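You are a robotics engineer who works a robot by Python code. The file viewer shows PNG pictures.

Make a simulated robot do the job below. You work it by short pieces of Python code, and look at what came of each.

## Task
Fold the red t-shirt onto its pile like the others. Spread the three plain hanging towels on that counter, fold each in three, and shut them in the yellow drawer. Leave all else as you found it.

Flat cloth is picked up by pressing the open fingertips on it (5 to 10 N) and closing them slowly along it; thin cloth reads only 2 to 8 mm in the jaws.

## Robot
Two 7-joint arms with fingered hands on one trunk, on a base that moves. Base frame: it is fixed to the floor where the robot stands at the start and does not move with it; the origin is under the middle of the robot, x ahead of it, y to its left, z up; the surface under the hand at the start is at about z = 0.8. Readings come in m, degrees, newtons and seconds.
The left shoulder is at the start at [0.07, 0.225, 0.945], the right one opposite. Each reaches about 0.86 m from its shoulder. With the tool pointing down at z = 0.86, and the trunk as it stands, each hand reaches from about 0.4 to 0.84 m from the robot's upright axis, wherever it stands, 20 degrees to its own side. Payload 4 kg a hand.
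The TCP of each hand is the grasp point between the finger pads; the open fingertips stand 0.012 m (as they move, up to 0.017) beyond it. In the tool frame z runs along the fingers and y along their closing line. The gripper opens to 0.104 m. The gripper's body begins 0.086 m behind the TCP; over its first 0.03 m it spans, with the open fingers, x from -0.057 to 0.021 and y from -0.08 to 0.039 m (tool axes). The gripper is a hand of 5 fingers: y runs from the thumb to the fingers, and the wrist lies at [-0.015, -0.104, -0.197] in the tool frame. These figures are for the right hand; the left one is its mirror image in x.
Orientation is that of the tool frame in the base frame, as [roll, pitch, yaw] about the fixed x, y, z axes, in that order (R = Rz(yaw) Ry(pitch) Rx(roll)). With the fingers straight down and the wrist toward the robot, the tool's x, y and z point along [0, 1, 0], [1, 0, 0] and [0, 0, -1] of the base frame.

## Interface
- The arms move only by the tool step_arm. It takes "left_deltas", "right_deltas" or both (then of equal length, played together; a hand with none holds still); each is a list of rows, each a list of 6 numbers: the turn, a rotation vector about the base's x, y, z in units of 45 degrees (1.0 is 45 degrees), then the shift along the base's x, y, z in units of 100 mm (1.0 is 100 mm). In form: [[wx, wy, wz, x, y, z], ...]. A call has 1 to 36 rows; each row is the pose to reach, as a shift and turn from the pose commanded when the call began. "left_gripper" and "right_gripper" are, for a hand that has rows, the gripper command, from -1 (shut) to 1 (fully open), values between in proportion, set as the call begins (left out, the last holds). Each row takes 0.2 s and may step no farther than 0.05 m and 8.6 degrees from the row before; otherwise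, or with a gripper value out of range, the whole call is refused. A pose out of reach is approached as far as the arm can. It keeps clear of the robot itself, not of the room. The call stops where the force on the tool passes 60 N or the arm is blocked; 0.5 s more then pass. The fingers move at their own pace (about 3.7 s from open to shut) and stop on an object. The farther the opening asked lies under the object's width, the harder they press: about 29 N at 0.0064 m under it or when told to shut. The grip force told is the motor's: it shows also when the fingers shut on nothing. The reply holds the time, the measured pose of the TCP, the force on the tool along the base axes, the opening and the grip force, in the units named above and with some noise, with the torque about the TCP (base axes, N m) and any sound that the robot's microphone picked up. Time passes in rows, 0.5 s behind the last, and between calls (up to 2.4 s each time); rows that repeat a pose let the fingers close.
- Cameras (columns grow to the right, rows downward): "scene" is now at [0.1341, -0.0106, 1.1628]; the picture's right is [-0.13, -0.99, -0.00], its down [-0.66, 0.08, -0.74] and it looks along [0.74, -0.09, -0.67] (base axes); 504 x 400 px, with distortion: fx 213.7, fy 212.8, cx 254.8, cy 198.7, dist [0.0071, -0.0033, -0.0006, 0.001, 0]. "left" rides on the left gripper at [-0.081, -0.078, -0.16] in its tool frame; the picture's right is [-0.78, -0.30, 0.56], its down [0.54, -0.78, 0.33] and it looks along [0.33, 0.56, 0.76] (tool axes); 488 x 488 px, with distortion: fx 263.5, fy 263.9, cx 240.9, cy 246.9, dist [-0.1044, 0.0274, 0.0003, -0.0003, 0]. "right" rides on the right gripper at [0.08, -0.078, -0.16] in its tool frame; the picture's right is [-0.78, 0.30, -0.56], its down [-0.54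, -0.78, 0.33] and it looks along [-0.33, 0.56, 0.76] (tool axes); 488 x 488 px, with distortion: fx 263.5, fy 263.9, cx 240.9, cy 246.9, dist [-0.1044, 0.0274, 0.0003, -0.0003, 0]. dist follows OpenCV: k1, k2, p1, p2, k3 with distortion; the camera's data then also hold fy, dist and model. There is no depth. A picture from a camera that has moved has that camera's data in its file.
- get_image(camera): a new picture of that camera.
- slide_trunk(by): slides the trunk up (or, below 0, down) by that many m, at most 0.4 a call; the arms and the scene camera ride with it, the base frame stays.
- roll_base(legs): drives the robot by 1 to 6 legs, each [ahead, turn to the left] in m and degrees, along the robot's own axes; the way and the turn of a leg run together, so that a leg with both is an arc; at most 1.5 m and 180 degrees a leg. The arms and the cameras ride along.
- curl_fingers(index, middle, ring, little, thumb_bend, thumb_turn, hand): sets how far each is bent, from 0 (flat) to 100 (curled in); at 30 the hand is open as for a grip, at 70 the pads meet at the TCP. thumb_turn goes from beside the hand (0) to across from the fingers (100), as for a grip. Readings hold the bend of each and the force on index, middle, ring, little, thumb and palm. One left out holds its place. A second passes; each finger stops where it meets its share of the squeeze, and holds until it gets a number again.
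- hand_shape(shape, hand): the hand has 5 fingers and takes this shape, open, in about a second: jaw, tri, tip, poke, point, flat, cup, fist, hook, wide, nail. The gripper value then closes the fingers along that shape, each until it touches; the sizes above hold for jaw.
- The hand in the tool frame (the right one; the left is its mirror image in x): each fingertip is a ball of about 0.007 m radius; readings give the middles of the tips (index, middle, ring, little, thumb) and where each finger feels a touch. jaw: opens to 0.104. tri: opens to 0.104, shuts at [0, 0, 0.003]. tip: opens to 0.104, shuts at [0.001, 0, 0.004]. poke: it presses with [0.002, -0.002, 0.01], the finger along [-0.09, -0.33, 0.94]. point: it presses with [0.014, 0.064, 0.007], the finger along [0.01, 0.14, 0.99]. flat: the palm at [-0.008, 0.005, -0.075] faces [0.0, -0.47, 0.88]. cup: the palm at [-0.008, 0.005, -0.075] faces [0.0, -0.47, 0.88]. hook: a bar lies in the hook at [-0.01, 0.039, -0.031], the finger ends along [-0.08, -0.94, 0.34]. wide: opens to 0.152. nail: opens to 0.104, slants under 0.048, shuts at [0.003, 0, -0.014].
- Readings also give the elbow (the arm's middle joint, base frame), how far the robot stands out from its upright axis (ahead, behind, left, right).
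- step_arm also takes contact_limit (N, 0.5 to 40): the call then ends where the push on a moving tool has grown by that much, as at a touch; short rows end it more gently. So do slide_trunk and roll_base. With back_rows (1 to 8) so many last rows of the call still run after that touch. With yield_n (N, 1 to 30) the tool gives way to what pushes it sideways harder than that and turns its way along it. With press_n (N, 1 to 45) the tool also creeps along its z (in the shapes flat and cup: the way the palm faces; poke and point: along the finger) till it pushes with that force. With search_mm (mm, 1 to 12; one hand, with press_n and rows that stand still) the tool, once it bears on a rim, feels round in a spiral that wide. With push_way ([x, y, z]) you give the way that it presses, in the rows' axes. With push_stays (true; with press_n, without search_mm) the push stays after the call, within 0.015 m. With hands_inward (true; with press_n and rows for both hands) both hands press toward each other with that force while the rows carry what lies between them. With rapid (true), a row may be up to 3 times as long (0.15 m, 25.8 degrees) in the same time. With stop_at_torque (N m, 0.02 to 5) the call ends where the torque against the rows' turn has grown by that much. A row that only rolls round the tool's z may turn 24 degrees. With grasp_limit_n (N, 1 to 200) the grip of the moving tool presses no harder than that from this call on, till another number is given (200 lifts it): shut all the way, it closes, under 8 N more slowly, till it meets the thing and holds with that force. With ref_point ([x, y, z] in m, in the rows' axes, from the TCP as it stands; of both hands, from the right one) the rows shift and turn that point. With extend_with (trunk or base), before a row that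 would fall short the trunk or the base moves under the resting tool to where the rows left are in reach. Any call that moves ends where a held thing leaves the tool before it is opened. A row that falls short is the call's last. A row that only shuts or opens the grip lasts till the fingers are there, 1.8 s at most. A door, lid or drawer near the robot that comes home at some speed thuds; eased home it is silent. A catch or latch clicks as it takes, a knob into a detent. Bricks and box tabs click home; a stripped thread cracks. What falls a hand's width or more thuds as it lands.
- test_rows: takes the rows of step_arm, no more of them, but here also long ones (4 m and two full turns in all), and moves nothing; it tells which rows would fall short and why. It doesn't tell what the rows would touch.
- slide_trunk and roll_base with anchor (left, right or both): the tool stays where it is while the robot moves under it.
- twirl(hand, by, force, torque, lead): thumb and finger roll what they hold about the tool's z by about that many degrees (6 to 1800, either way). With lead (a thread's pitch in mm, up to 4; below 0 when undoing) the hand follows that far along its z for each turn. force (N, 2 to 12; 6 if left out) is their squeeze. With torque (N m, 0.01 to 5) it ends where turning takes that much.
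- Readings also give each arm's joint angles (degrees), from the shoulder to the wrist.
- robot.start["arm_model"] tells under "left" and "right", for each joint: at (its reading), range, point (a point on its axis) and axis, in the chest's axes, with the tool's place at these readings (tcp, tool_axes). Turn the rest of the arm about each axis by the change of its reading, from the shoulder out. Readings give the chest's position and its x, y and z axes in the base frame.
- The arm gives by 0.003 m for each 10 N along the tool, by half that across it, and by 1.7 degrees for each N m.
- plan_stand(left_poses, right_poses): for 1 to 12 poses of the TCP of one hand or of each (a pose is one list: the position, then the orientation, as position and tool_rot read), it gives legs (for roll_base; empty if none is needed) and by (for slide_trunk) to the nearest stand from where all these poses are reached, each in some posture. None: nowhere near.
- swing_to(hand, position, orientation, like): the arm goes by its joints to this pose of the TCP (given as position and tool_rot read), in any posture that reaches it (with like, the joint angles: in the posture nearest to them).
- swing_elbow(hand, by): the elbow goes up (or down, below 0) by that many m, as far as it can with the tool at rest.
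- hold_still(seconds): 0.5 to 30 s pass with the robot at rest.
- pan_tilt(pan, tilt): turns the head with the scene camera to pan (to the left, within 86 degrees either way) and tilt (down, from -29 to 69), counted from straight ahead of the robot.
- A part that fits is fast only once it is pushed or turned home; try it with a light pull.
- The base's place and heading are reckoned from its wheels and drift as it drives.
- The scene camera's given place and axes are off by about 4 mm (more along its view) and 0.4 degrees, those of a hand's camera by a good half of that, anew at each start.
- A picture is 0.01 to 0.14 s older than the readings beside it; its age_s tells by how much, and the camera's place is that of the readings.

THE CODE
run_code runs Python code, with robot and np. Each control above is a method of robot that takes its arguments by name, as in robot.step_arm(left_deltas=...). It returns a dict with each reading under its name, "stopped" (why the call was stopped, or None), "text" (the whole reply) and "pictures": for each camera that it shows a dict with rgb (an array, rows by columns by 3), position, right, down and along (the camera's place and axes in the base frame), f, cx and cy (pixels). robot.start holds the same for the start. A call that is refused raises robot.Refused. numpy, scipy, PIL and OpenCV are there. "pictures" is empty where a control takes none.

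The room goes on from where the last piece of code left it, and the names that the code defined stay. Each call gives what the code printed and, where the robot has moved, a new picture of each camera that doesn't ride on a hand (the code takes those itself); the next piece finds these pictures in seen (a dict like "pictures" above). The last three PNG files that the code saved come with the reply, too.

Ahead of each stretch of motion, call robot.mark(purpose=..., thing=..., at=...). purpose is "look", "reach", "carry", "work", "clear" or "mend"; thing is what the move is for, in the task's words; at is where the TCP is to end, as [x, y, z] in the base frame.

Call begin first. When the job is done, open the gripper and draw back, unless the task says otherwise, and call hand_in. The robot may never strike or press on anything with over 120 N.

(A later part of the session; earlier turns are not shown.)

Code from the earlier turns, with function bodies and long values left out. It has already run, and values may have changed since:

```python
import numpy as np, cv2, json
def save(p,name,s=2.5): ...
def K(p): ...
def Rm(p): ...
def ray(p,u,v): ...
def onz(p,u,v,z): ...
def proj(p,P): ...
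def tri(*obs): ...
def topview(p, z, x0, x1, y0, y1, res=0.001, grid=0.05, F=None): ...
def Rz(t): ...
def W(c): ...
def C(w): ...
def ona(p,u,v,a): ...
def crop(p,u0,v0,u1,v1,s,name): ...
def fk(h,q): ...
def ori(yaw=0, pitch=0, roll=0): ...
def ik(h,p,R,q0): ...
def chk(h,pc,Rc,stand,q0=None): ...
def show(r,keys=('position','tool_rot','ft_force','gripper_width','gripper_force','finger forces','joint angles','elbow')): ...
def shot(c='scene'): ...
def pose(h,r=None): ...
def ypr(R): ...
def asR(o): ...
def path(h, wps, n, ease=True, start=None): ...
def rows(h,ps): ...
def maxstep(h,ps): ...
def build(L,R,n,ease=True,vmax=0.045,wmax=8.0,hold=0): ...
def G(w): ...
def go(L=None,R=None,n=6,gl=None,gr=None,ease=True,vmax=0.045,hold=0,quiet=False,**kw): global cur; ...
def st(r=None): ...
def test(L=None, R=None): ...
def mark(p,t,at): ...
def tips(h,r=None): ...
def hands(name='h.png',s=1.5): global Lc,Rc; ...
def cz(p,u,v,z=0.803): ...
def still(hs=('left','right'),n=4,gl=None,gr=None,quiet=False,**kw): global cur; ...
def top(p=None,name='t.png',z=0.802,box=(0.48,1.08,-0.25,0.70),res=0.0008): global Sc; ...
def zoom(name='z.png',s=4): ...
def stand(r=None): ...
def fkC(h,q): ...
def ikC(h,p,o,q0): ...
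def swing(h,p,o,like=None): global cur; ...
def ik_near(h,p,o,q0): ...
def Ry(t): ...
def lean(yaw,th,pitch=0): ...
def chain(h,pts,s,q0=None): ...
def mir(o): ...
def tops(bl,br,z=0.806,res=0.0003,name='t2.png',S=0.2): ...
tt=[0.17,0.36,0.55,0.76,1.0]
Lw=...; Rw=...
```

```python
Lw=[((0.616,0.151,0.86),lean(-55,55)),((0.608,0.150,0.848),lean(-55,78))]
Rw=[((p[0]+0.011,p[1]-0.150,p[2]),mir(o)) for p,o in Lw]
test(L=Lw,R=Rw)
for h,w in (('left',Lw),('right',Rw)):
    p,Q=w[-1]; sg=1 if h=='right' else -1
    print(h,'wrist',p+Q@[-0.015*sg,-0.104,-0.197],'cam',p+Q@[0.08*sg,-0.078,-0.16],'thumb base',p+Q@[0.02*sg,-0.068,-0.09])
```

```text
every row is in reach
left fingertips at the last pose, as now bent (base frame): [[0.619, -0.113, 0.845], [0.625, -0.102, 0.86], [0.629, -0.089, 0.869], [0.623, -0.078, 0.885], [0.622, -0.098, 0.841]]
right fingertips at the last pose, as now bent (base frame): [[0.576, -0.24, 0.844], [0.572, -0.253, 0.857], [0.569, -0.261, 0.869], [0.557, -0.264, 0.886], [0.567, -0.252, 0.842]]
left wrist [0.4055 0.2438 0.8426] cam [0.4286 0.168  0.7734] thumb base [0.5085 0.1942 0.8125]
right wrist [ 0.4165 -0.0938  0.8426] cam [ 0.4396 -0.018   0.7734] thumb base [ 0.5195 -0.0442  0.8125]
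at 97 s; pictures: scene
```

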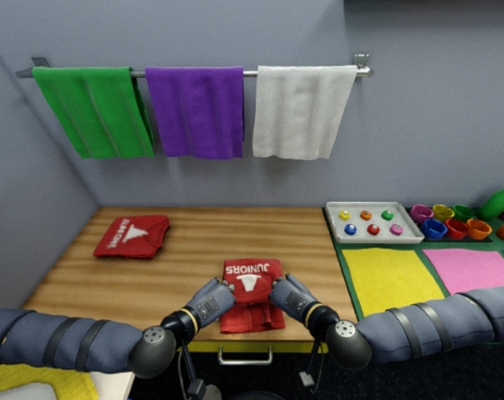

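```python
go(L=[(t,p,o) for t,(p,o) in zip((0.5,1),Lw)],R=[(t,p,o) for t,(p,o) in zip((0.5,1),Rw)],n=7)
hands(); top()
```

```text
stopped: None clock 99.6
  left [0.6078 0.1501 0.8478] ypr [-17.   69.5  53.6] F [ 1.3 -1.8  3.6] w 0.0 gf 28.6 ff [0.0, 0.0, 0.0, 0.0, 0.1, 0.0] 
      q [29.9, 44.0, -110.8, 111.8, -93.2, -74.5, 67.1] elb [0.43 0.51 1.  ]
  right [ 0.62   -0.0002  0.8482] ypr [ 16.6  70.  -53.3] F [-0.   2.4 -2.9] w 0.0 gf 28.7 ff [0.0, 0.0, 0.0, 0.1, 0.0, 0.0] 
      q [38.1, 39.8, -119.3, 110.7, -87.6, -80.6, 67.1] elb [ 0.47 -0.35  1.01]
left joints allow a turn about the tool's z of: [190.0, -140.0]
right joints allow a turn about the tool's z of: [140.0, -190.0]
at 101 s; pictures: scene, h.png, t.png
```

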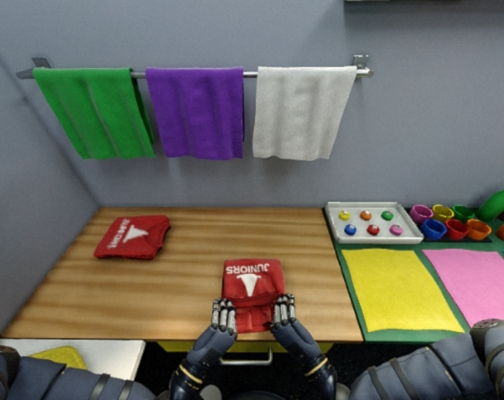

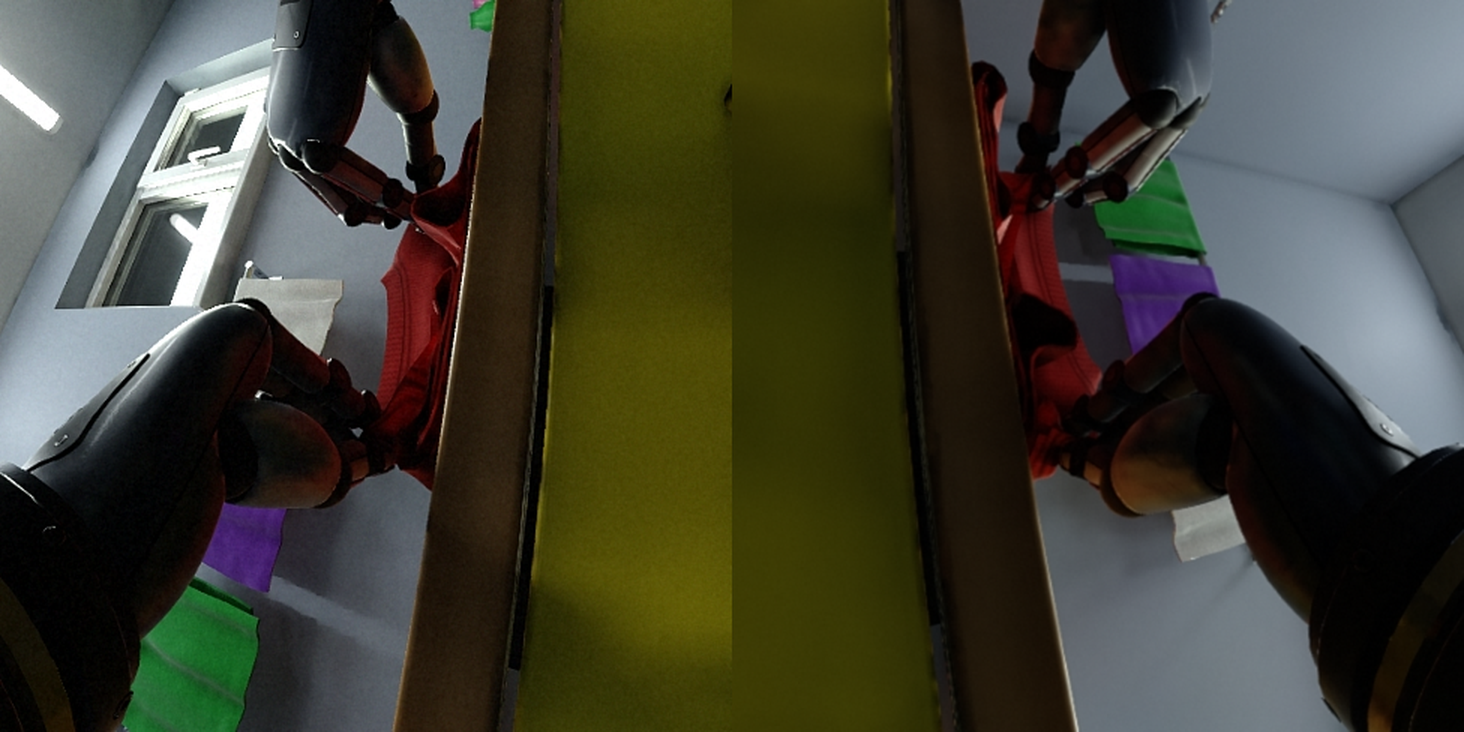

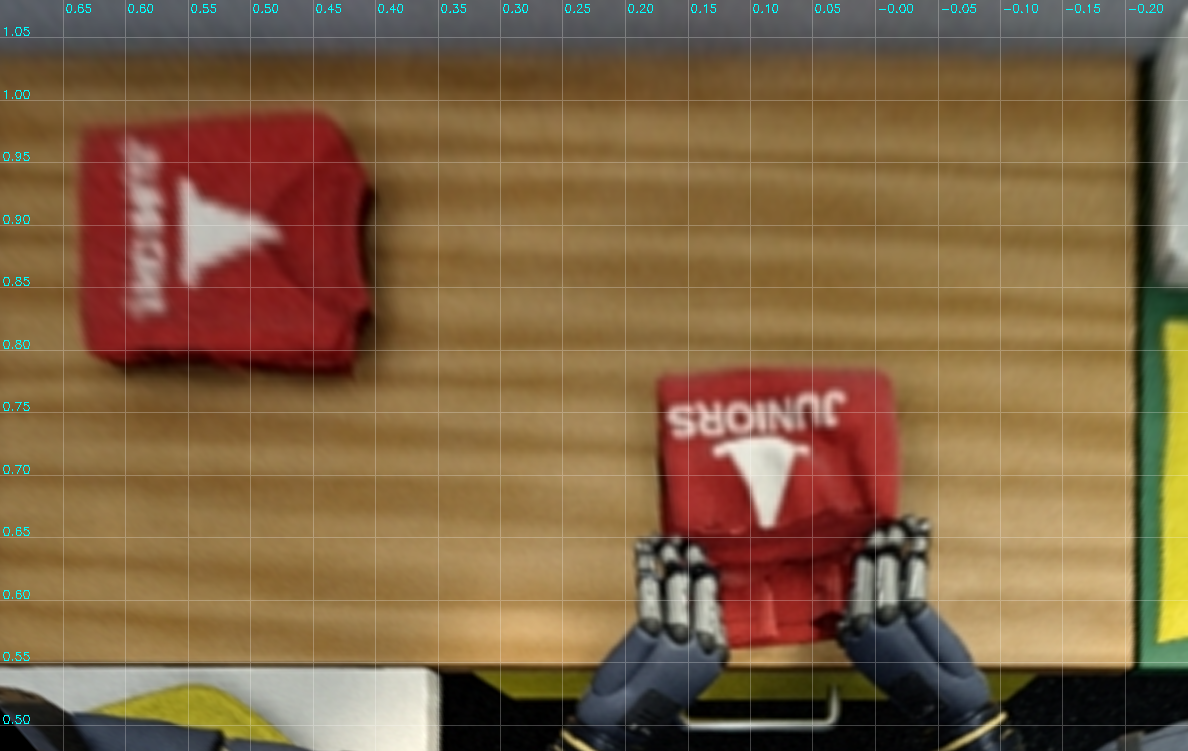

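```python
mark('clear','red t-shirt',[0.58,0.20,0.88])
go(L=[(0.45,(0.598,0.151,0.850),None),(1,(0.578,0.172,0.856),None)],R=[(0.45,(0.609,-0.001,0.850),None),(1,(0.585,-0.022,0.856),None)],n=7,gl=0.03,gr=0.03,ease=False,quiet=True)
top()
hands()
```

```text
at 104 s; pictures: scene, t.png, h.png
```

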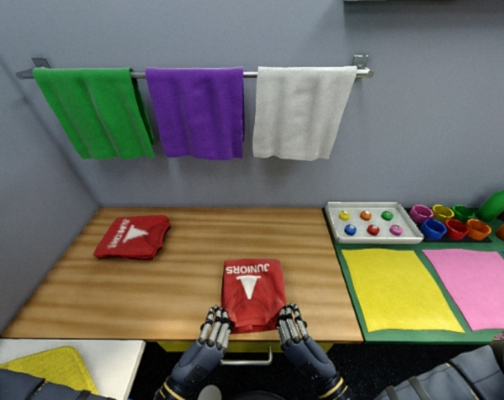

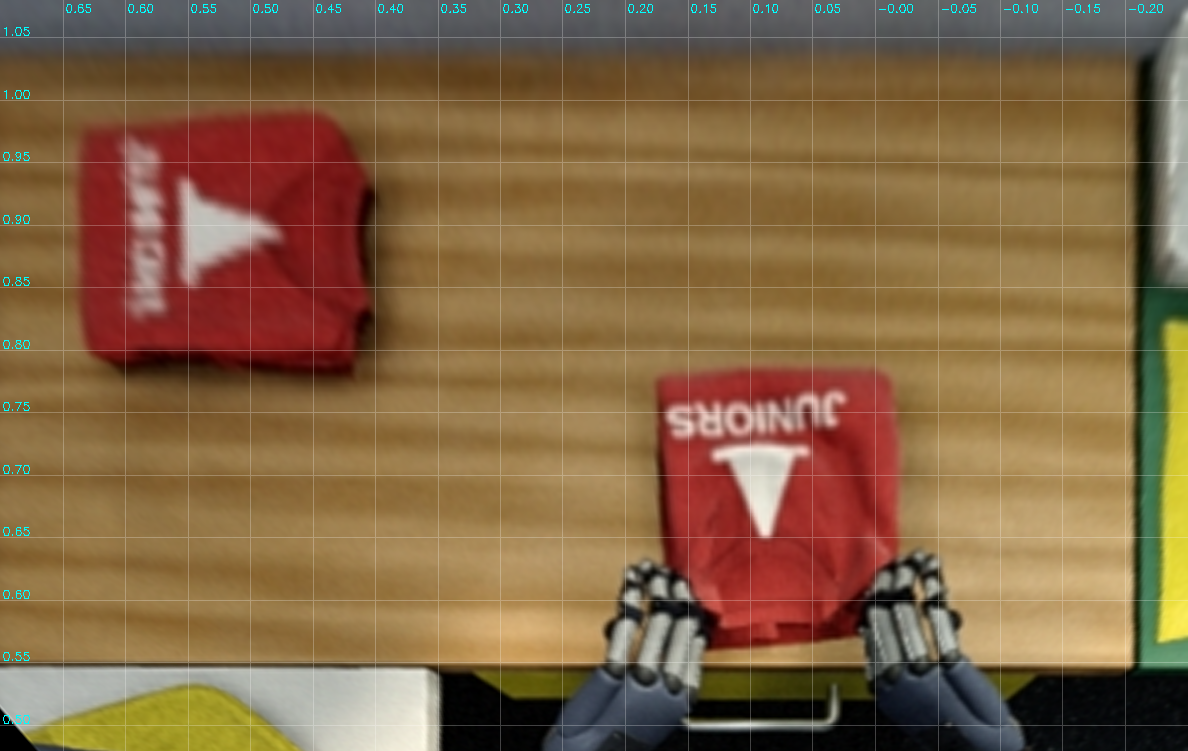

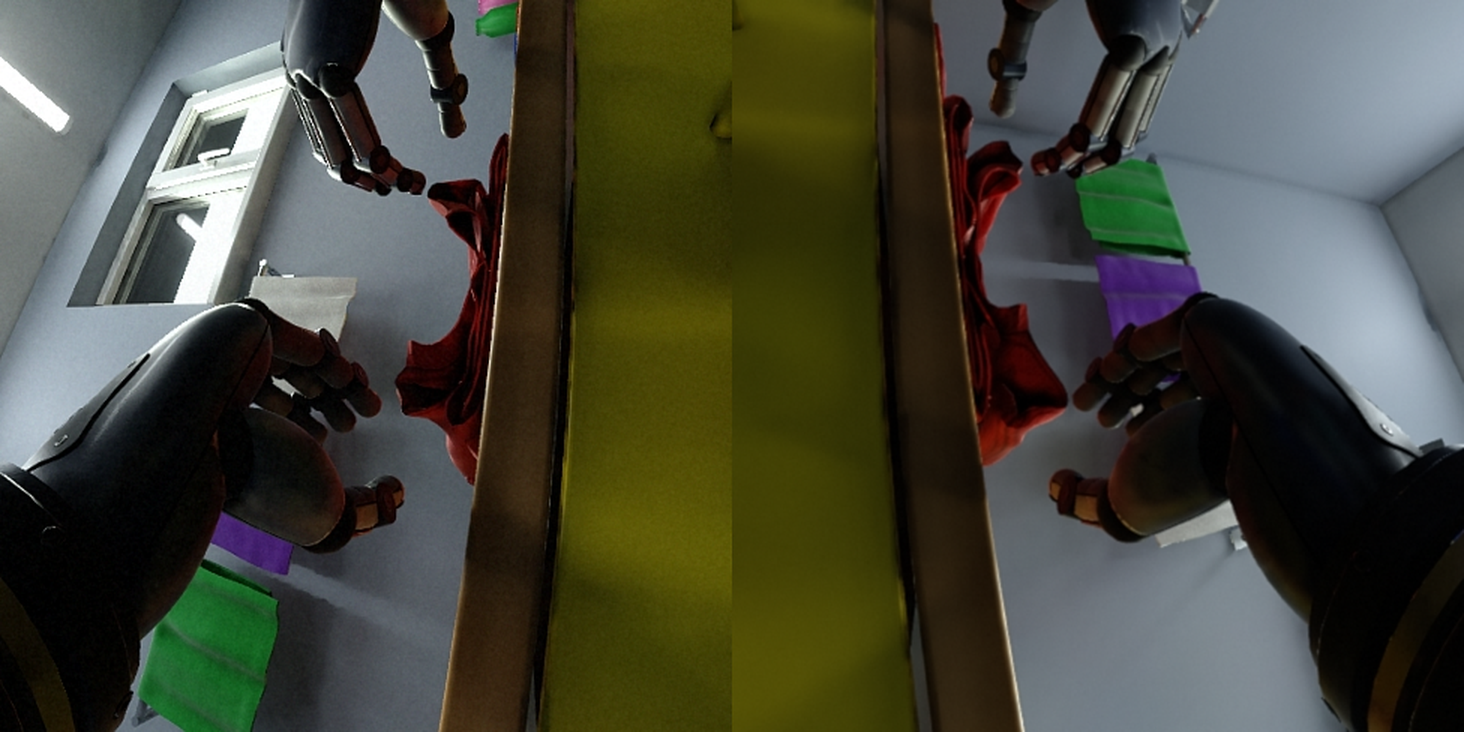

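```python
top(z=0.835,box=(0.72,1.02,0.33,0.68),res=0.0004,name='t2.png')
def carry(phi,ell,z,th,yl,yr,half=0.072,R=0.297,c=(0.571,0.378),dl=0):
    f=np.radians(phi); T=np.array([c[0]+R*np.sin(f),c[1]-R*np.cos(f),0]); d=np.array([np.cos(f),np.sin(f),0]); n=np.array([-d[1],d[0],0])
    H=T+d*ell+[0,0,z]
    return (H+n*half,Rz(f)@lean(yl,th)),(H-n*half,Rz(f)@lean(yr,th))
A=[carry(0,0.19,0.815,-5,-50,10),carry(8,0.17,0.88,10,-50,10),carry(25,0.15,0.92,25,-50,8),carry(45,0.145,0.925,30,-50,5)]
B=[A[-1],carry(65,0.14,0.935,38,-50,0),carry(90,0.145,0.955,42,-50,-5),carry(90,0.21,0.865,25,-50,-10)]
for s,seq in (((0.247,0.07,0,1.2),A),((0.287,0.07,50,1.2),B),((0.287,0.07,50,1.1),B),((0.287,0.07,30,1.15),A+B[1:]),((0.287,0.07,40,1.15),A+B[1:])):
    print(s); chain('left',[x[0] for x in seq],s,np.array([70,30,-80,90,60,-50,10.])); chain('right',[x[1] for x in seq],s,np.array([70,30,-80,90,60,-50,10.]))
```

```text
(0.247, 0.07, 0, 1.2)
  l [0.761 0.153 0.815] err 0.0 marg 46 q [ 50.  38. -69.  98.  60. -55.   6.] elb [0.53 0.48 1.03] wr [0.72 0.24 1.02]
  l [0.771 0.179 0.88 ] err 0.0 marg 30 q [ 49.  46. -66. 114.  39. -57.  23.] elb [0.51 0.52 1.05] wr [0.67 0.26 1.06]
  l [0.802 0.237 0.92 ] err 0.0 marg 23 q [ 49.  50. -67. 121.  15. -66.  42.] elb [0.49 0.53 1.06] wr [0.64 0.26 1.08]
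  l [0.833 0.321 0.925] err 0.0 marg 28 q [ 51.  51. -68. 116.   6. -76.  53.] elb [0.49 0.54 1.07] wr [0.67 0.28 1.07]
  r [0.761 0.009 0.815] err 0.0 marg 40 q [ 58.  32. -83. 104.  32. -72.  67.] elb [ 0.56 -0.31  1.05] wr [ 0.68 -0.02  1.02]
  r [0.791 0.036 0.88 ] err 0.0 marg 34 q [ 57.  31. -77. 110.  21. -71.  62.] elb [ 0.56 -0.31  1.04] wr [ 0.66 -0.01  1.06]
  r [0.863 0.107 0.92 ] err 0.0 marg 45 q [ 51.  22. -66.  97.  16. -50.  41.] elb [ 0.57 -0.26  1.01] wr [0.72 0.01 1.06]
  r [0.934 0.22  0.925] err 0.0 marg 29 q [ 66.   6. -78.  61.  51. -21.  12.] elb [ 0.62 -0.17  1.07] wr [0.82 0.07 1.04]
(0.287, 0.07, 50, 1.2)
  l [0.833 0.321 0.925] err 0.0 marg 14 q [ 66.  -9. -87.  78.  13. -56.  39.] elb [0.4  0.45 1.07] wr [0.67 0.28 1.07]
  l [0.834 0.41  0.935] err 0.0 marg 13 q [ 66. -10. -87.  71.  -1. -68.  50.] elb [0.41 0.44 1.07] wr [0.68 0.3  1.06]
  l [0.796 0.523 0.955] err 0.0 marg 13 q [ 69. -10. -86.  62.  -3. -82.  57.] elb [0.41 0.45 1.09] wr [0.71 0.35 1.06]
  l [0.796 0.588 0.865] err 0.0 marg 15 q [ 67.  -8. -84.  46.  12. -60.  58.] elb [0.4  0.46 1.08] wr [0.71 0.45 1.02]
  r [0.934 0.22  0.925] err 0.0 marg 26 q [  0.  83. -26. 118.  -6. -33.  87.] elb [ 0.77 -0.22  1.15] wr [0.82 0.07 1.04]
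  r [0.965 0.349 0.935] err 0.0 marg 49 q [ 23.  58. -30.  95.  41. -16.  20.] elb [ 0.77 -0.13  1.04] wr [0.89 0.16 1.03]
  r [0.94  0.523 0.955] err 0.0 marg 53 q [ 49.  30. -35.  58. 106. -32. -60.] elb [0.77 0.06 1.02] wr [0.95 0.31 1.03]
  r [0.94  0.588 0.865] err 0.8 marg 7 q [ 68.   7. -24.   9.  87. -36. -70.] elb [0.73 0.2  1.09] wr [0.94 0.41 1.  ]
(0.287, 0.07, 50, 1.1)
  l [0.833 0.321 0.925] err 0.0 marg 14 q [ 82.  -9. -88.  83.  28. -61.  41.] elb [0.42 0.47 1.06] wr [0.67 0.28 1.07]
  l [0.834 0.41  0.935] err 0.0 marg 14 q [ 81.  -9. -88.  77.  16. -73.  50.] elb [0.42 0.46 1.05] wr [0.68 0.3  1.06]
  l [0.796 0.523 0.955] err 0.0 marg 14 q [ 85.  -9. -90.  68.  15. -87.  57.] elb [0.42 0.47 1.07] wr [0.71 0.35 1.06]
  l [0.796 0.588 0.865] err 0.0 marg 19 q [ 78.  -4. -85.  56.  23. -69.  54.] elb [0.4  0.49 1.03] wr [0.71 0.45 1.02]
  r [0.934 0.22  0.925] err 0.0 marg 19 q [ 36.  94. -49. 125.  18. -35.  75.] elb [ 0.76 -0.23  1.11] wr [0.82 0.07 1.04]
  r [0.965 0.349 0.935] err 0.0 marg 42 q [ 41.  68. -42. 102.  45. -22.  30.] elb [ 0.8  -0.14  1.01] wr [0.89 0.16 1.03]
  r [0.94  0.523 0.955] err 0.0 marg 58 q [ 57.  35. -38.  66.  95. -35. -39.] elb [0.8  0.05 0.96] wr [0.95 0.31 1.03]
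  r [0.94  0.588 0.865] err 0.0 marg 36 q [ 67.  18. -41.  38.  79. -41. -35.] elb [0.76 0.15 0.99] wr [0.94 0.41 1.  ]
(0.287, 0.07, 30, 1.15)
  l [0.761 0.153 0.815] err 0.0 marg 27 q [ 66.   4. -83.  82.  71. -58.  -4.] elb [0.49 0.45 1.02] wr [0.72 0.24 1.02]
  l [0.771 0.179 0.88 ] err 0.0 marg 35 q [ 67.  12. -80.  99.  52. -57.  13.] elb [0.47 0.49 1.03] wr [0.67 0.26 1.06]
  l [0.802 0.237 0.92 ] err 0.0 marg 38 q [ 67.  15. -79. 106.  26. -63.  32.] elb [0.46 0.51 1.03] wr [0.64 0.26 1.08]
  l [0.833 0.321 0.925] err 0.0 marg 39 q [ 69.  16. -81. 101.  15. -72.  45.] elb [0.46 0.51 1.04] wr [0.67 0.28 1.07]
  l [0.834 0.41  0.935] err 0.0 marg 30 q [ 67.  16. -79.  96.   2. -85.  50.] elb [0.46 0.51 1.03] wr [0.68 0.3  1.06]
  l [0.796 0.523 0.955] err 0.0 marg 20 q [ 50.   9. -49.  90. -26. -95.  32.] elb [0.44 0.46 0.95] wr [0.71 0.35 1.06]
  l [0.796 0.588 0.865] err 0.0 marg 34 q [ 49.  18. -48.  81.  -5. -81.  42.] elb [0.41 0.5  0.95] wr [0.71 0.45 1.02]
  r [0.761 0.009 0.815] err 0.0 marg 5 q [ 44.  76. -73. 139.  29. -77.  90.] elb [ 0.68 -0.33  1.08] wr [ 0.68 -0.02  1.02]
  r [0.791 0.036 0.88 ] err 0.2 marg 0 q [ 49.  76. -72. 144.  20. -81.  85.] elb [ 0.69 -0.32  1.09] wr [ 0.66 -0.01  1.06]
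  r [0.863 0.107 0.92 ] err 0.0 marg 10 q [ 40.  69. -55. 134.  12. -64.  69.] elb [ 0.69 -0.3   1.05] wr [0.72 0.01 1.06]
  r [0.934 0.22  0.925] err 0.0 marg 36 q [ 44.  51. -49. 108.  26. -42.  39.] elb [ 0.72 -0.22  1.  ] wr [0.82 0.07 1.04]
  r [0.965 0.349 0.935] err 0.0 marg 57 q [ 56.  34. -57.  81.  56. -21.   5.] elb [ 0.75 -0.12  1.  ] wr [0.89 0.16 1.03]
  r [0.94  0.523 0.955] err 0.7 marg 8 q [ 78.  -5. -74.  10. -25.  42.  92.] elb [0.71 0.11 1.09] wr [0.94 0.31 1.03]
  r [0.94  0.588 0.865] err 52.8 marg 5 q [ 75. -14. -84.   7. -43.  25. 114.] elb [0.68 0.15 1.07] wr [0.88 0.37 1.  ]
(0.287, 0.07, 40, 1.15)
  l [0.761 0.153 0.815] err 0.0 marg 14 q [ 68.  -9. -87.  71.  78. -57. -13.] elb [0.47 0.42 1.03] wr [0.72 0.24 1.02]
  l [0.771 0.179 0.88 ] err 0.0 marg 23 q [ 71.  -0. -85.  90.  58. -53.   7.] elb [0.45 0.47 1.04] wr [0.67 0.26 1.06]
  l [0.802 0.237 0.92 ] err 0.0 marg 27 q [ 71.   4. -83.  97.  30. -57.  29.] elb [0.43 0.49 1.04] wr [0.64 0.26 1.08]
  l [0.833 0.321 0.925] err 0.0 marg 27 q [ 71.   4. -84.  91.  17. -66.  42.] elb [0.44 0.49 1.05] wr [0.67 0.28 1.07]
  l [0.834 0.41  0.935] err 0.0 marg 26 q [ 71.   3. -83.  86.   5. -79.  50.] elb [0.44 0.49 1.04] wr [0.68 0.3  1.06]
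  l [0.796 0.523 0.955] err 0.0 marg 22 q [ 80.   5. -92.  78.  11. -93.  63.] elb [0.44 0.5  1.09] wr [0.71 0.35 1.06]
  l [0.796 0.588 0.865] err 0.0 marg 34 q [ 69.  11. -79.  68.  14. -74.  58.] elb [0.4  0.52 1.04] wr [0.71 0.45 1.02]
  r [0.761 0.009 0.815] err 1.0 marg 0 q [  4.  93. -42. 144.  24. -69. 104.] elb [ 0.71 -0.3   1.16] wr [ 0.68 -0.02  1.02]
  r [0.791 0.036 0.88 ] err 26.7 marg 0 q [ -5.  96. -23. 144.  23. -67.  96.] elb [ 0.71 -0.3   1.18] wr [ 0.7  -0.01  1.06]
  r [0.863 0.107 0.92 ] err 0.0 marg 4 q [ 13.  88. -35. 140.   7. -60.  85.] elb [ 0.71 -0.3   1.13] wr [0.72 0.01 1.06]
  r [0.934 0.22  0.925] err 0.0 marg 28 q [ 27.  65. -34. 116.  23. -41.  47.] elb [ 0.74 -0.23  1.02] wr [0.82 0.07 1.04]
  r [0.965 0.349 0.935] err 0.0 marg 53 q [ 42.  45. -40.  91.  51. -26.   7.] elb [ 0.76 -0.12  0.98] wr [0.89 0.16 1.03]
  r [0.94  0.523 0.955] err 0.0 marg 39 q [ 61.  16. -38.  47. 101. -37. -59.] elb [0.76 0.07 1.01] wr [0.95 0.31 1.03]
  r [0.94  0.588 0.865] err 20.1 marg 5 q [ 73.  -4. -38.   7.  92. -33. -64.] elb [0.71 0.18 1.07] wr [0.91 0.4  1.  ]
at 104 s; pictures: t2.png
```

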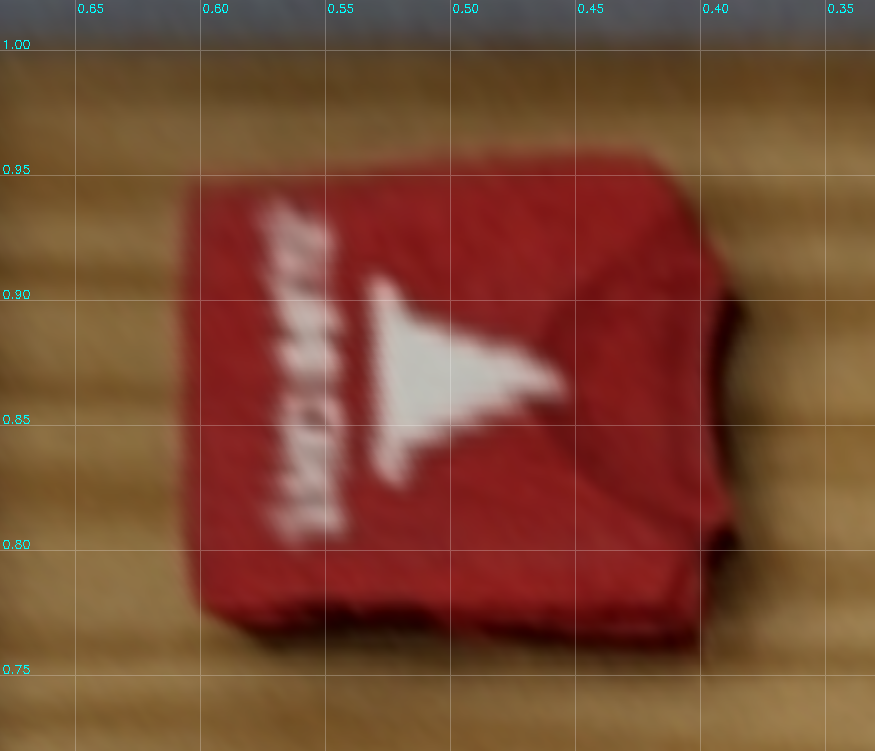

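```python
mark('reach','red t-shirt',[0.755,0.152,0.86])
go(L=[(0.25,(0.595,0.185,0.885),lean(-55,62)),(0.75,(0.72,0.165,0.89),lean(-52,12)),(1,(0.753,0.152,0.862),lean(-50,0))],
   R=[(0.25,(0.60,-0.03,0.885),lean(50,62)),(0.75,(0.725,-0.008,0.89),lean(20,12)),(1,(0.758,0.008,0.862),lean(12,0))],n=14,gl=0.04,gr=0.04)
hands(); top(); tops((0.70,0.09),(0.70,0.07),z=0.818,S=0.26,res=0.0004,name='t2.png'); print(tips('left'),tips('right'))
```

```text
stopped: None clock 107.9
  left [0.7533 0.1516 0.8627] ypr [-49.8  -0.2   0.3] F [-1.  -0.9  3.8] w 0.0406 gf 0.0 ff [0.0, 0.0, 0.0, 0.0, 0.0, 0.1] 
      q [82.6, 41.1, -110.0, 106.2, 56.6, -34.3, 31.9] elb [0.57 0.5  1.18]
  right [0.7582 0.0081 0.8621] ypr [11.9  0.  -0.2] F [ 0.   0.4 -0.3] w 0.0396 gf 0.1 ff [0.0, 0.1, 0.0, 0.0, 0.1, 0.0] 
      q [61.6, 34.2, -86.4, 110.4, 28.8, -72.2, 71.1] elb [ 0.57 -0.32  1.09]
left joints allow a turn about the tool's z of: [10.0, -150.0]
right joints allow a turn about the tool's z of: [110.0, -210.0]
[[0.7663 0.1268 0.8588]
 [0.7795 0.1381 0.8586]
 [0.7925 0.149  0.8611]
 [0.805  0.1571 0.875 ]
 [0.7354 0.1725 0.8595]] [[ 0.7834  0.02    0.8586]
 [ 0.7871  0.003   0.8578]
 [ 0.7907 -0.0143  0.8619]
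 [ 0.7959 -0.0266  0.8745]
 [ 0.7302  0.0034  0.8592]]
at 108 s; pictures: scene, h.png, t.png, t2.png
```

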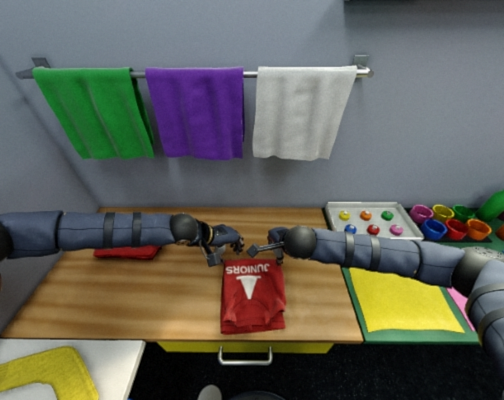

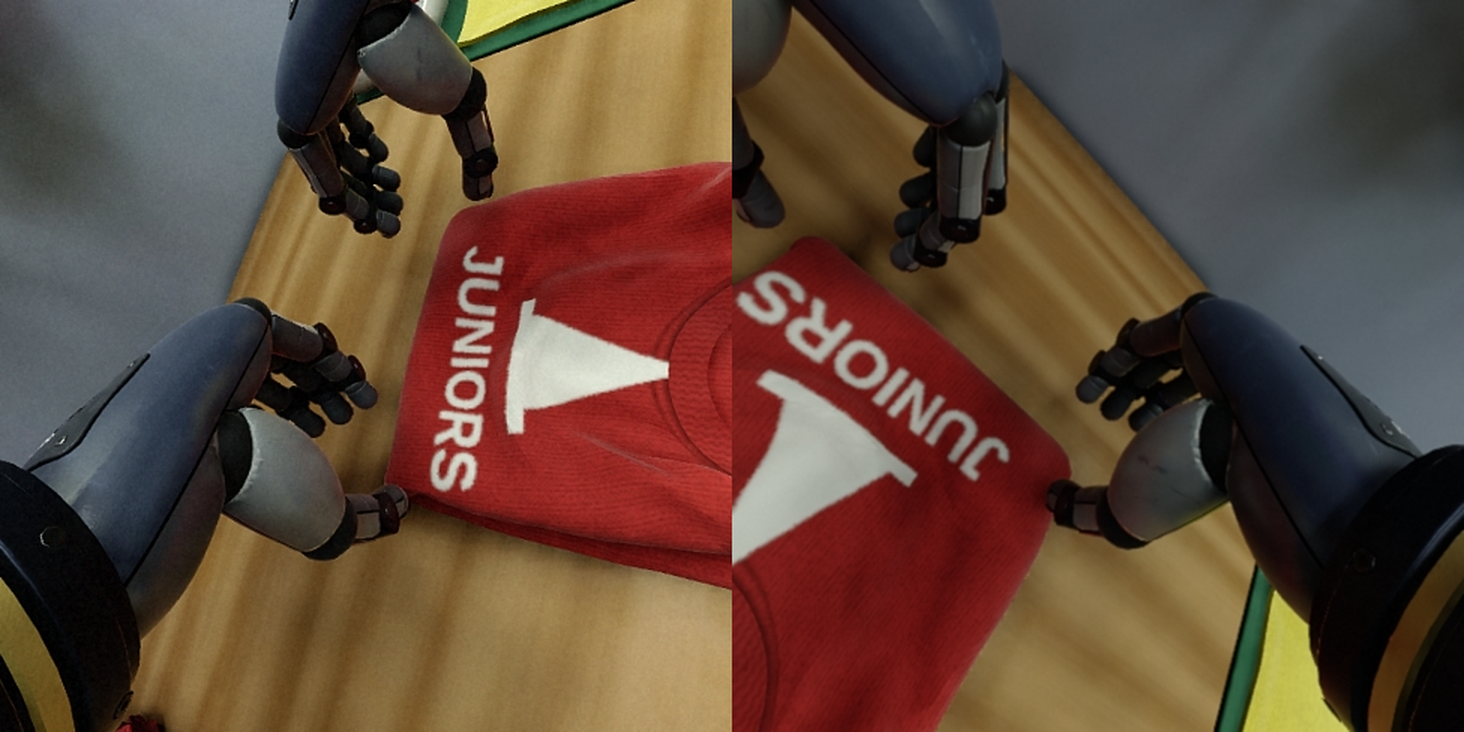

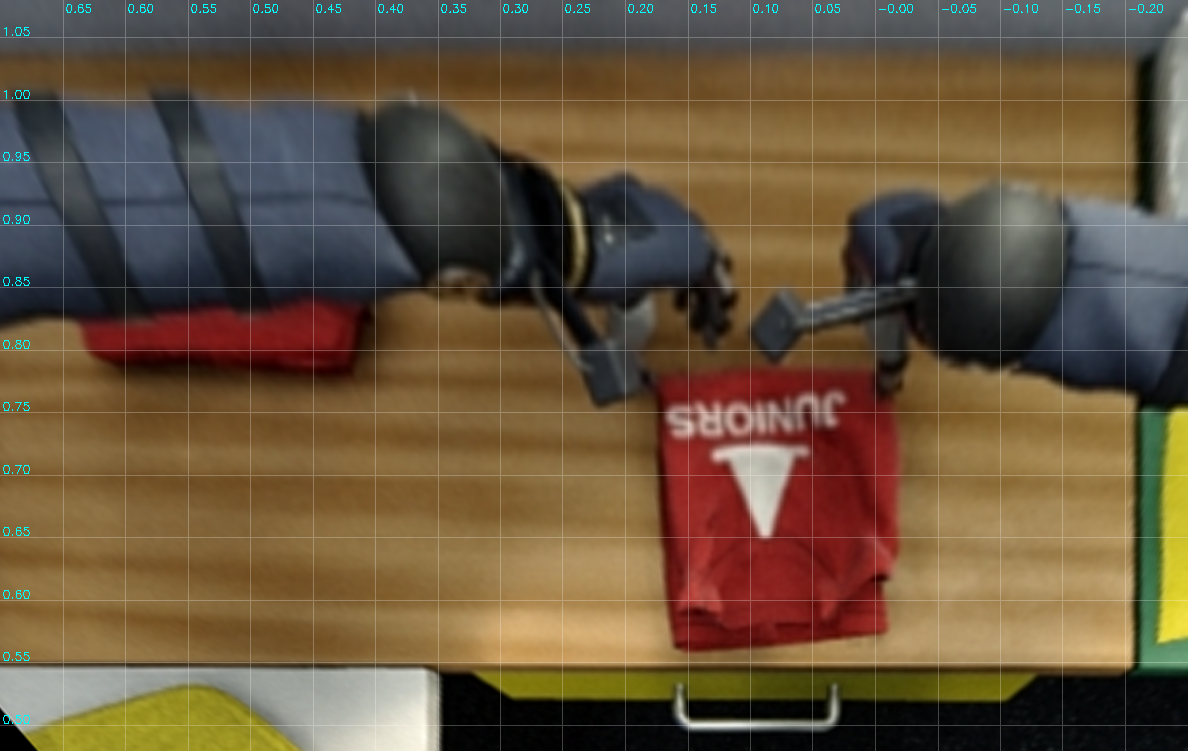

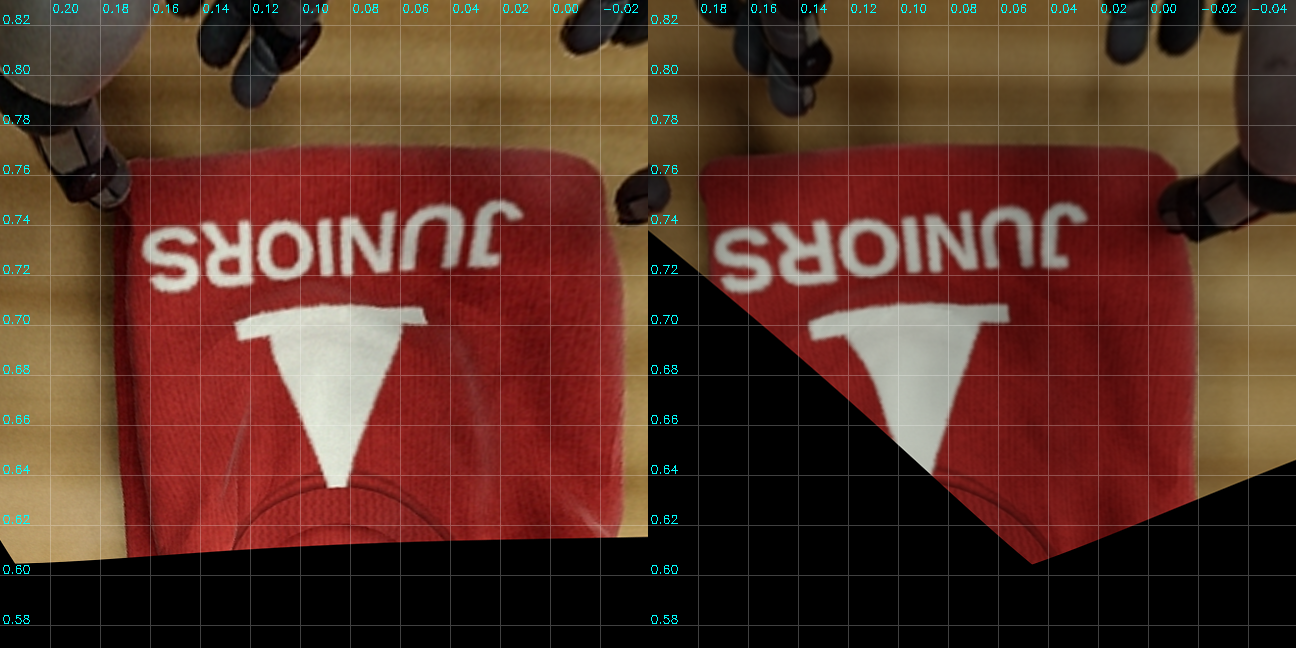

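```python
go(L=[(0.5,(0.757,0.149,0.845),(-42,-7)),(1,(0.757,0.148,0.819),(-38,-9))],R=[(0.5,(0.757,0.013,0.845),(18,-7)),(1,(0.757,0.014,0.819),(20,-9))],n=5)
go(L=[(1,(0.757,0.148,0.8155),None)],R=[(1,(0.757,0.014,0.8155),None)],n=8,gl=0.003,gr=0.003,ease=False)
hands(); zoom()
```

```text
stopped: None clock 109.3
  left [0.7567 0.1485 0.819 ] ypr [-38.   -8.8  -0.2] F [-0.4 -1.5  1.5] w 0.0406 gf 0.1 ff [0.0, 0.0, 0.0, 0.1, 0.0, 0.0] 
      q [79.2, 33.7, -110.4, 99.2, 54.6, -43.4, 44.8] elb [0.59 0.46 1.16]
  right [0.7567 0.0139 0.8194] ypr [20.2 -8.9  0.1] F [-0.  -0.2 -0.4] w 0.0396 gf 0.1 ff [0.0, 0.0, 0.1, 0.0, 0.1, 0.0] 
      q [62.5, 31.2, -89.2, 100.2, 40.5, -64.5, 58.1] elb [ 0.58 -0.31  1.09]
left joints allow a turn about the tool's z of: [20.0, -90.0]
right joints allow a turn about the tool's z of: [150.0, -150.0]
stopped: None clock 112.5
  left [0.7572 0.1474 0.8166] ypr [-38.   -8.7  -0.2] F [ 0.9 -3.2  4.5] w 0.0 gf 1.1 ff [0.1, 0.0, 0.1, 0.0, 0.0, 0.1] 
      q [78.8, 33.4, -110.3, 98.7, 54.3, -43.1, 44.8] elb [0.6  0.46 1.16]
  right [0.7575 0.0143 0.8178] ypr [20.1 -8.8  0.1] F [1.2 1.3 3.3] w 0.002 gf 0.5 ff [0.1, 0.0, 0.1, 0.1, 0.0, 0.1] 
      q [62.3, 31.1, -89.2, 99.9, 40.2, -64.3, 58.1] elb [ 0.58 -0.31  1.09]
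left joints allow a turn about the tool's z of: [20.0, -80.0]
right joints allow a turn about the tool's z of: [150.0, -150.0]
at 113 s; pictures: scene, h.png, z.png
```

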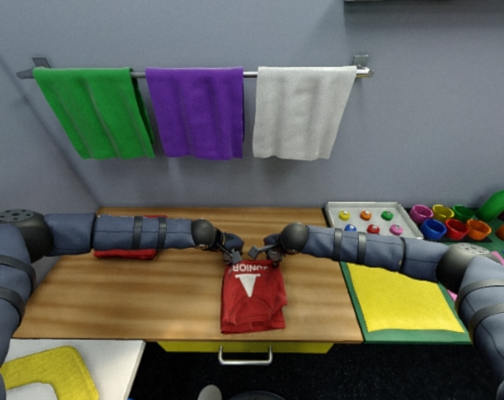

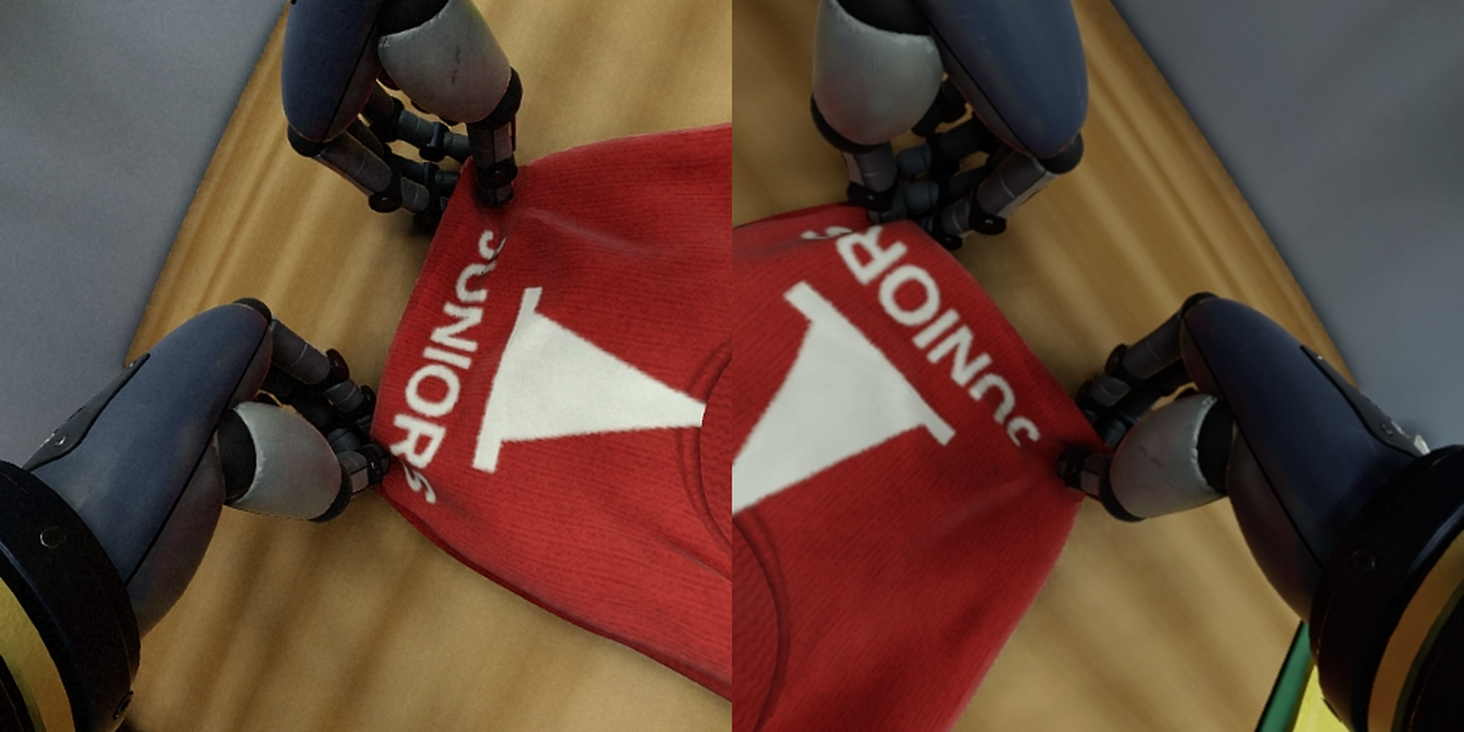

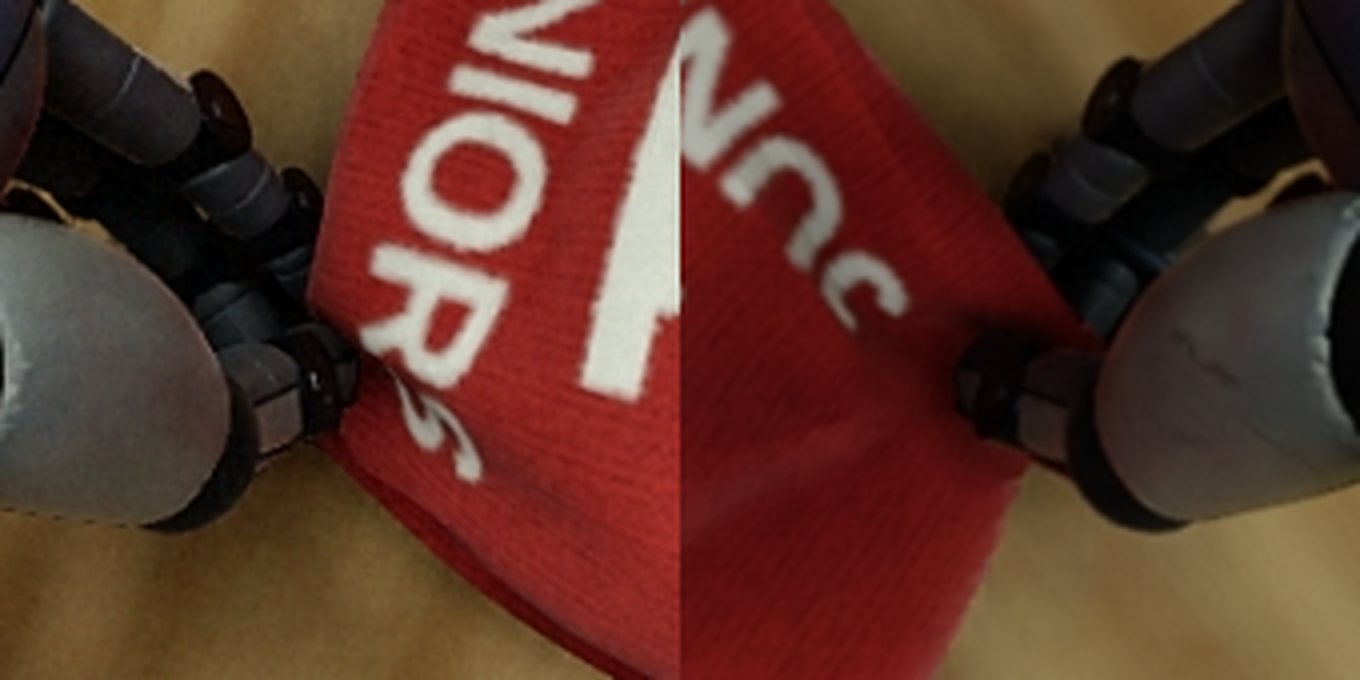

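```python
def carry(phi,ell,z,thl,thr,yl,yr,half=0.068,R=0.297,c=(0.571,0.378)):
    f=np.radians(phi); T=np.array([c[0]+R*np.sin(f),c[1]-R*np.cos(f),0]); d=np.array([np.cos(f),np.sin(f),0]); n=np.array([-d[1],d[0],0])
    H=T+d*ell+[0,0,z]
    return (H+n*half,Rz(f)@lean(yl,thl)),(H-n*half,Rz(f)@lean(yr,thr))
A=[carry(0,0.183,0.845,-3,-3,-39,19),carry(8,0.17,0.885,8,10,-42,16),carry(25,0.155,0.915,18,25,-45,10),carry(45,0.15,0.92,22,32,-48,5)]
test(L=[x[0] for x in A],R=[x[1] for x in A])
mark('carry','red t-shirt',A[-1][0][0])
still(n=1,gl=0,gr=0,quiet=True)
tt=[0.18,0.4,0.7,1]
go(L=[(t,*x[0]) for t,x in zip(tt,A)],R=[(t,*x[1]) for t,x in zip(tt,A)],n=15)
hands(); top()
```

```text
every row is in reach
left fingertips at the last pose, as now bent (base frame): [[0.904, -0.042, 0.915], [0.907, -0.026, 0.92], [0.91, -0.01, 0.926], [0.913, 0.001, 0.943], [0.893, -0.03, 0.915]]
right fingertips at the last pose, as now bent (base frame): [[0.954, -0.151, 0.918], [0.96, -0.167, 0.917], [0.961, -0.186, 0.919], [0.963, -0.201, 0.931], [0.939, -0.165, 0.908]]
stopped: None clock 117.0
  left [0.8399 0.3233 0.9185] ypr [-0.8 14.9 16.2] F [ 0.3 -1.1  0. ] w 0.0 gf 29.1 ff [0.1, 0.1, 0.0, 0.0, 0.0, 0.0] 
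      q [76.9, 52.3, -99.6, 110.7, 18.3, -67.0, 72.5] elb [0.53 0.54 1.17]
  right [0.9354 0.2264 0.9174] ypr [48.9 31.4 -2.7] F [-2.5  0.7 -1.1] w 0.0 gf 29.3 ff [0.1, 0.0, 0.0, 0.1, 0.0, 0.0] 
      q [72.4, 4.4, -96.2, 57.4, 28.5, -9.5, 49.9] elb [ 0.63 -0.16  1.12]
left joints allow a turn about the tool's z of: [220.0, -110.0]
right joints allow a turn about the tool's z of: [70.0, -50.0]
at 118 s; pictures: scene, h.png, t.png
```

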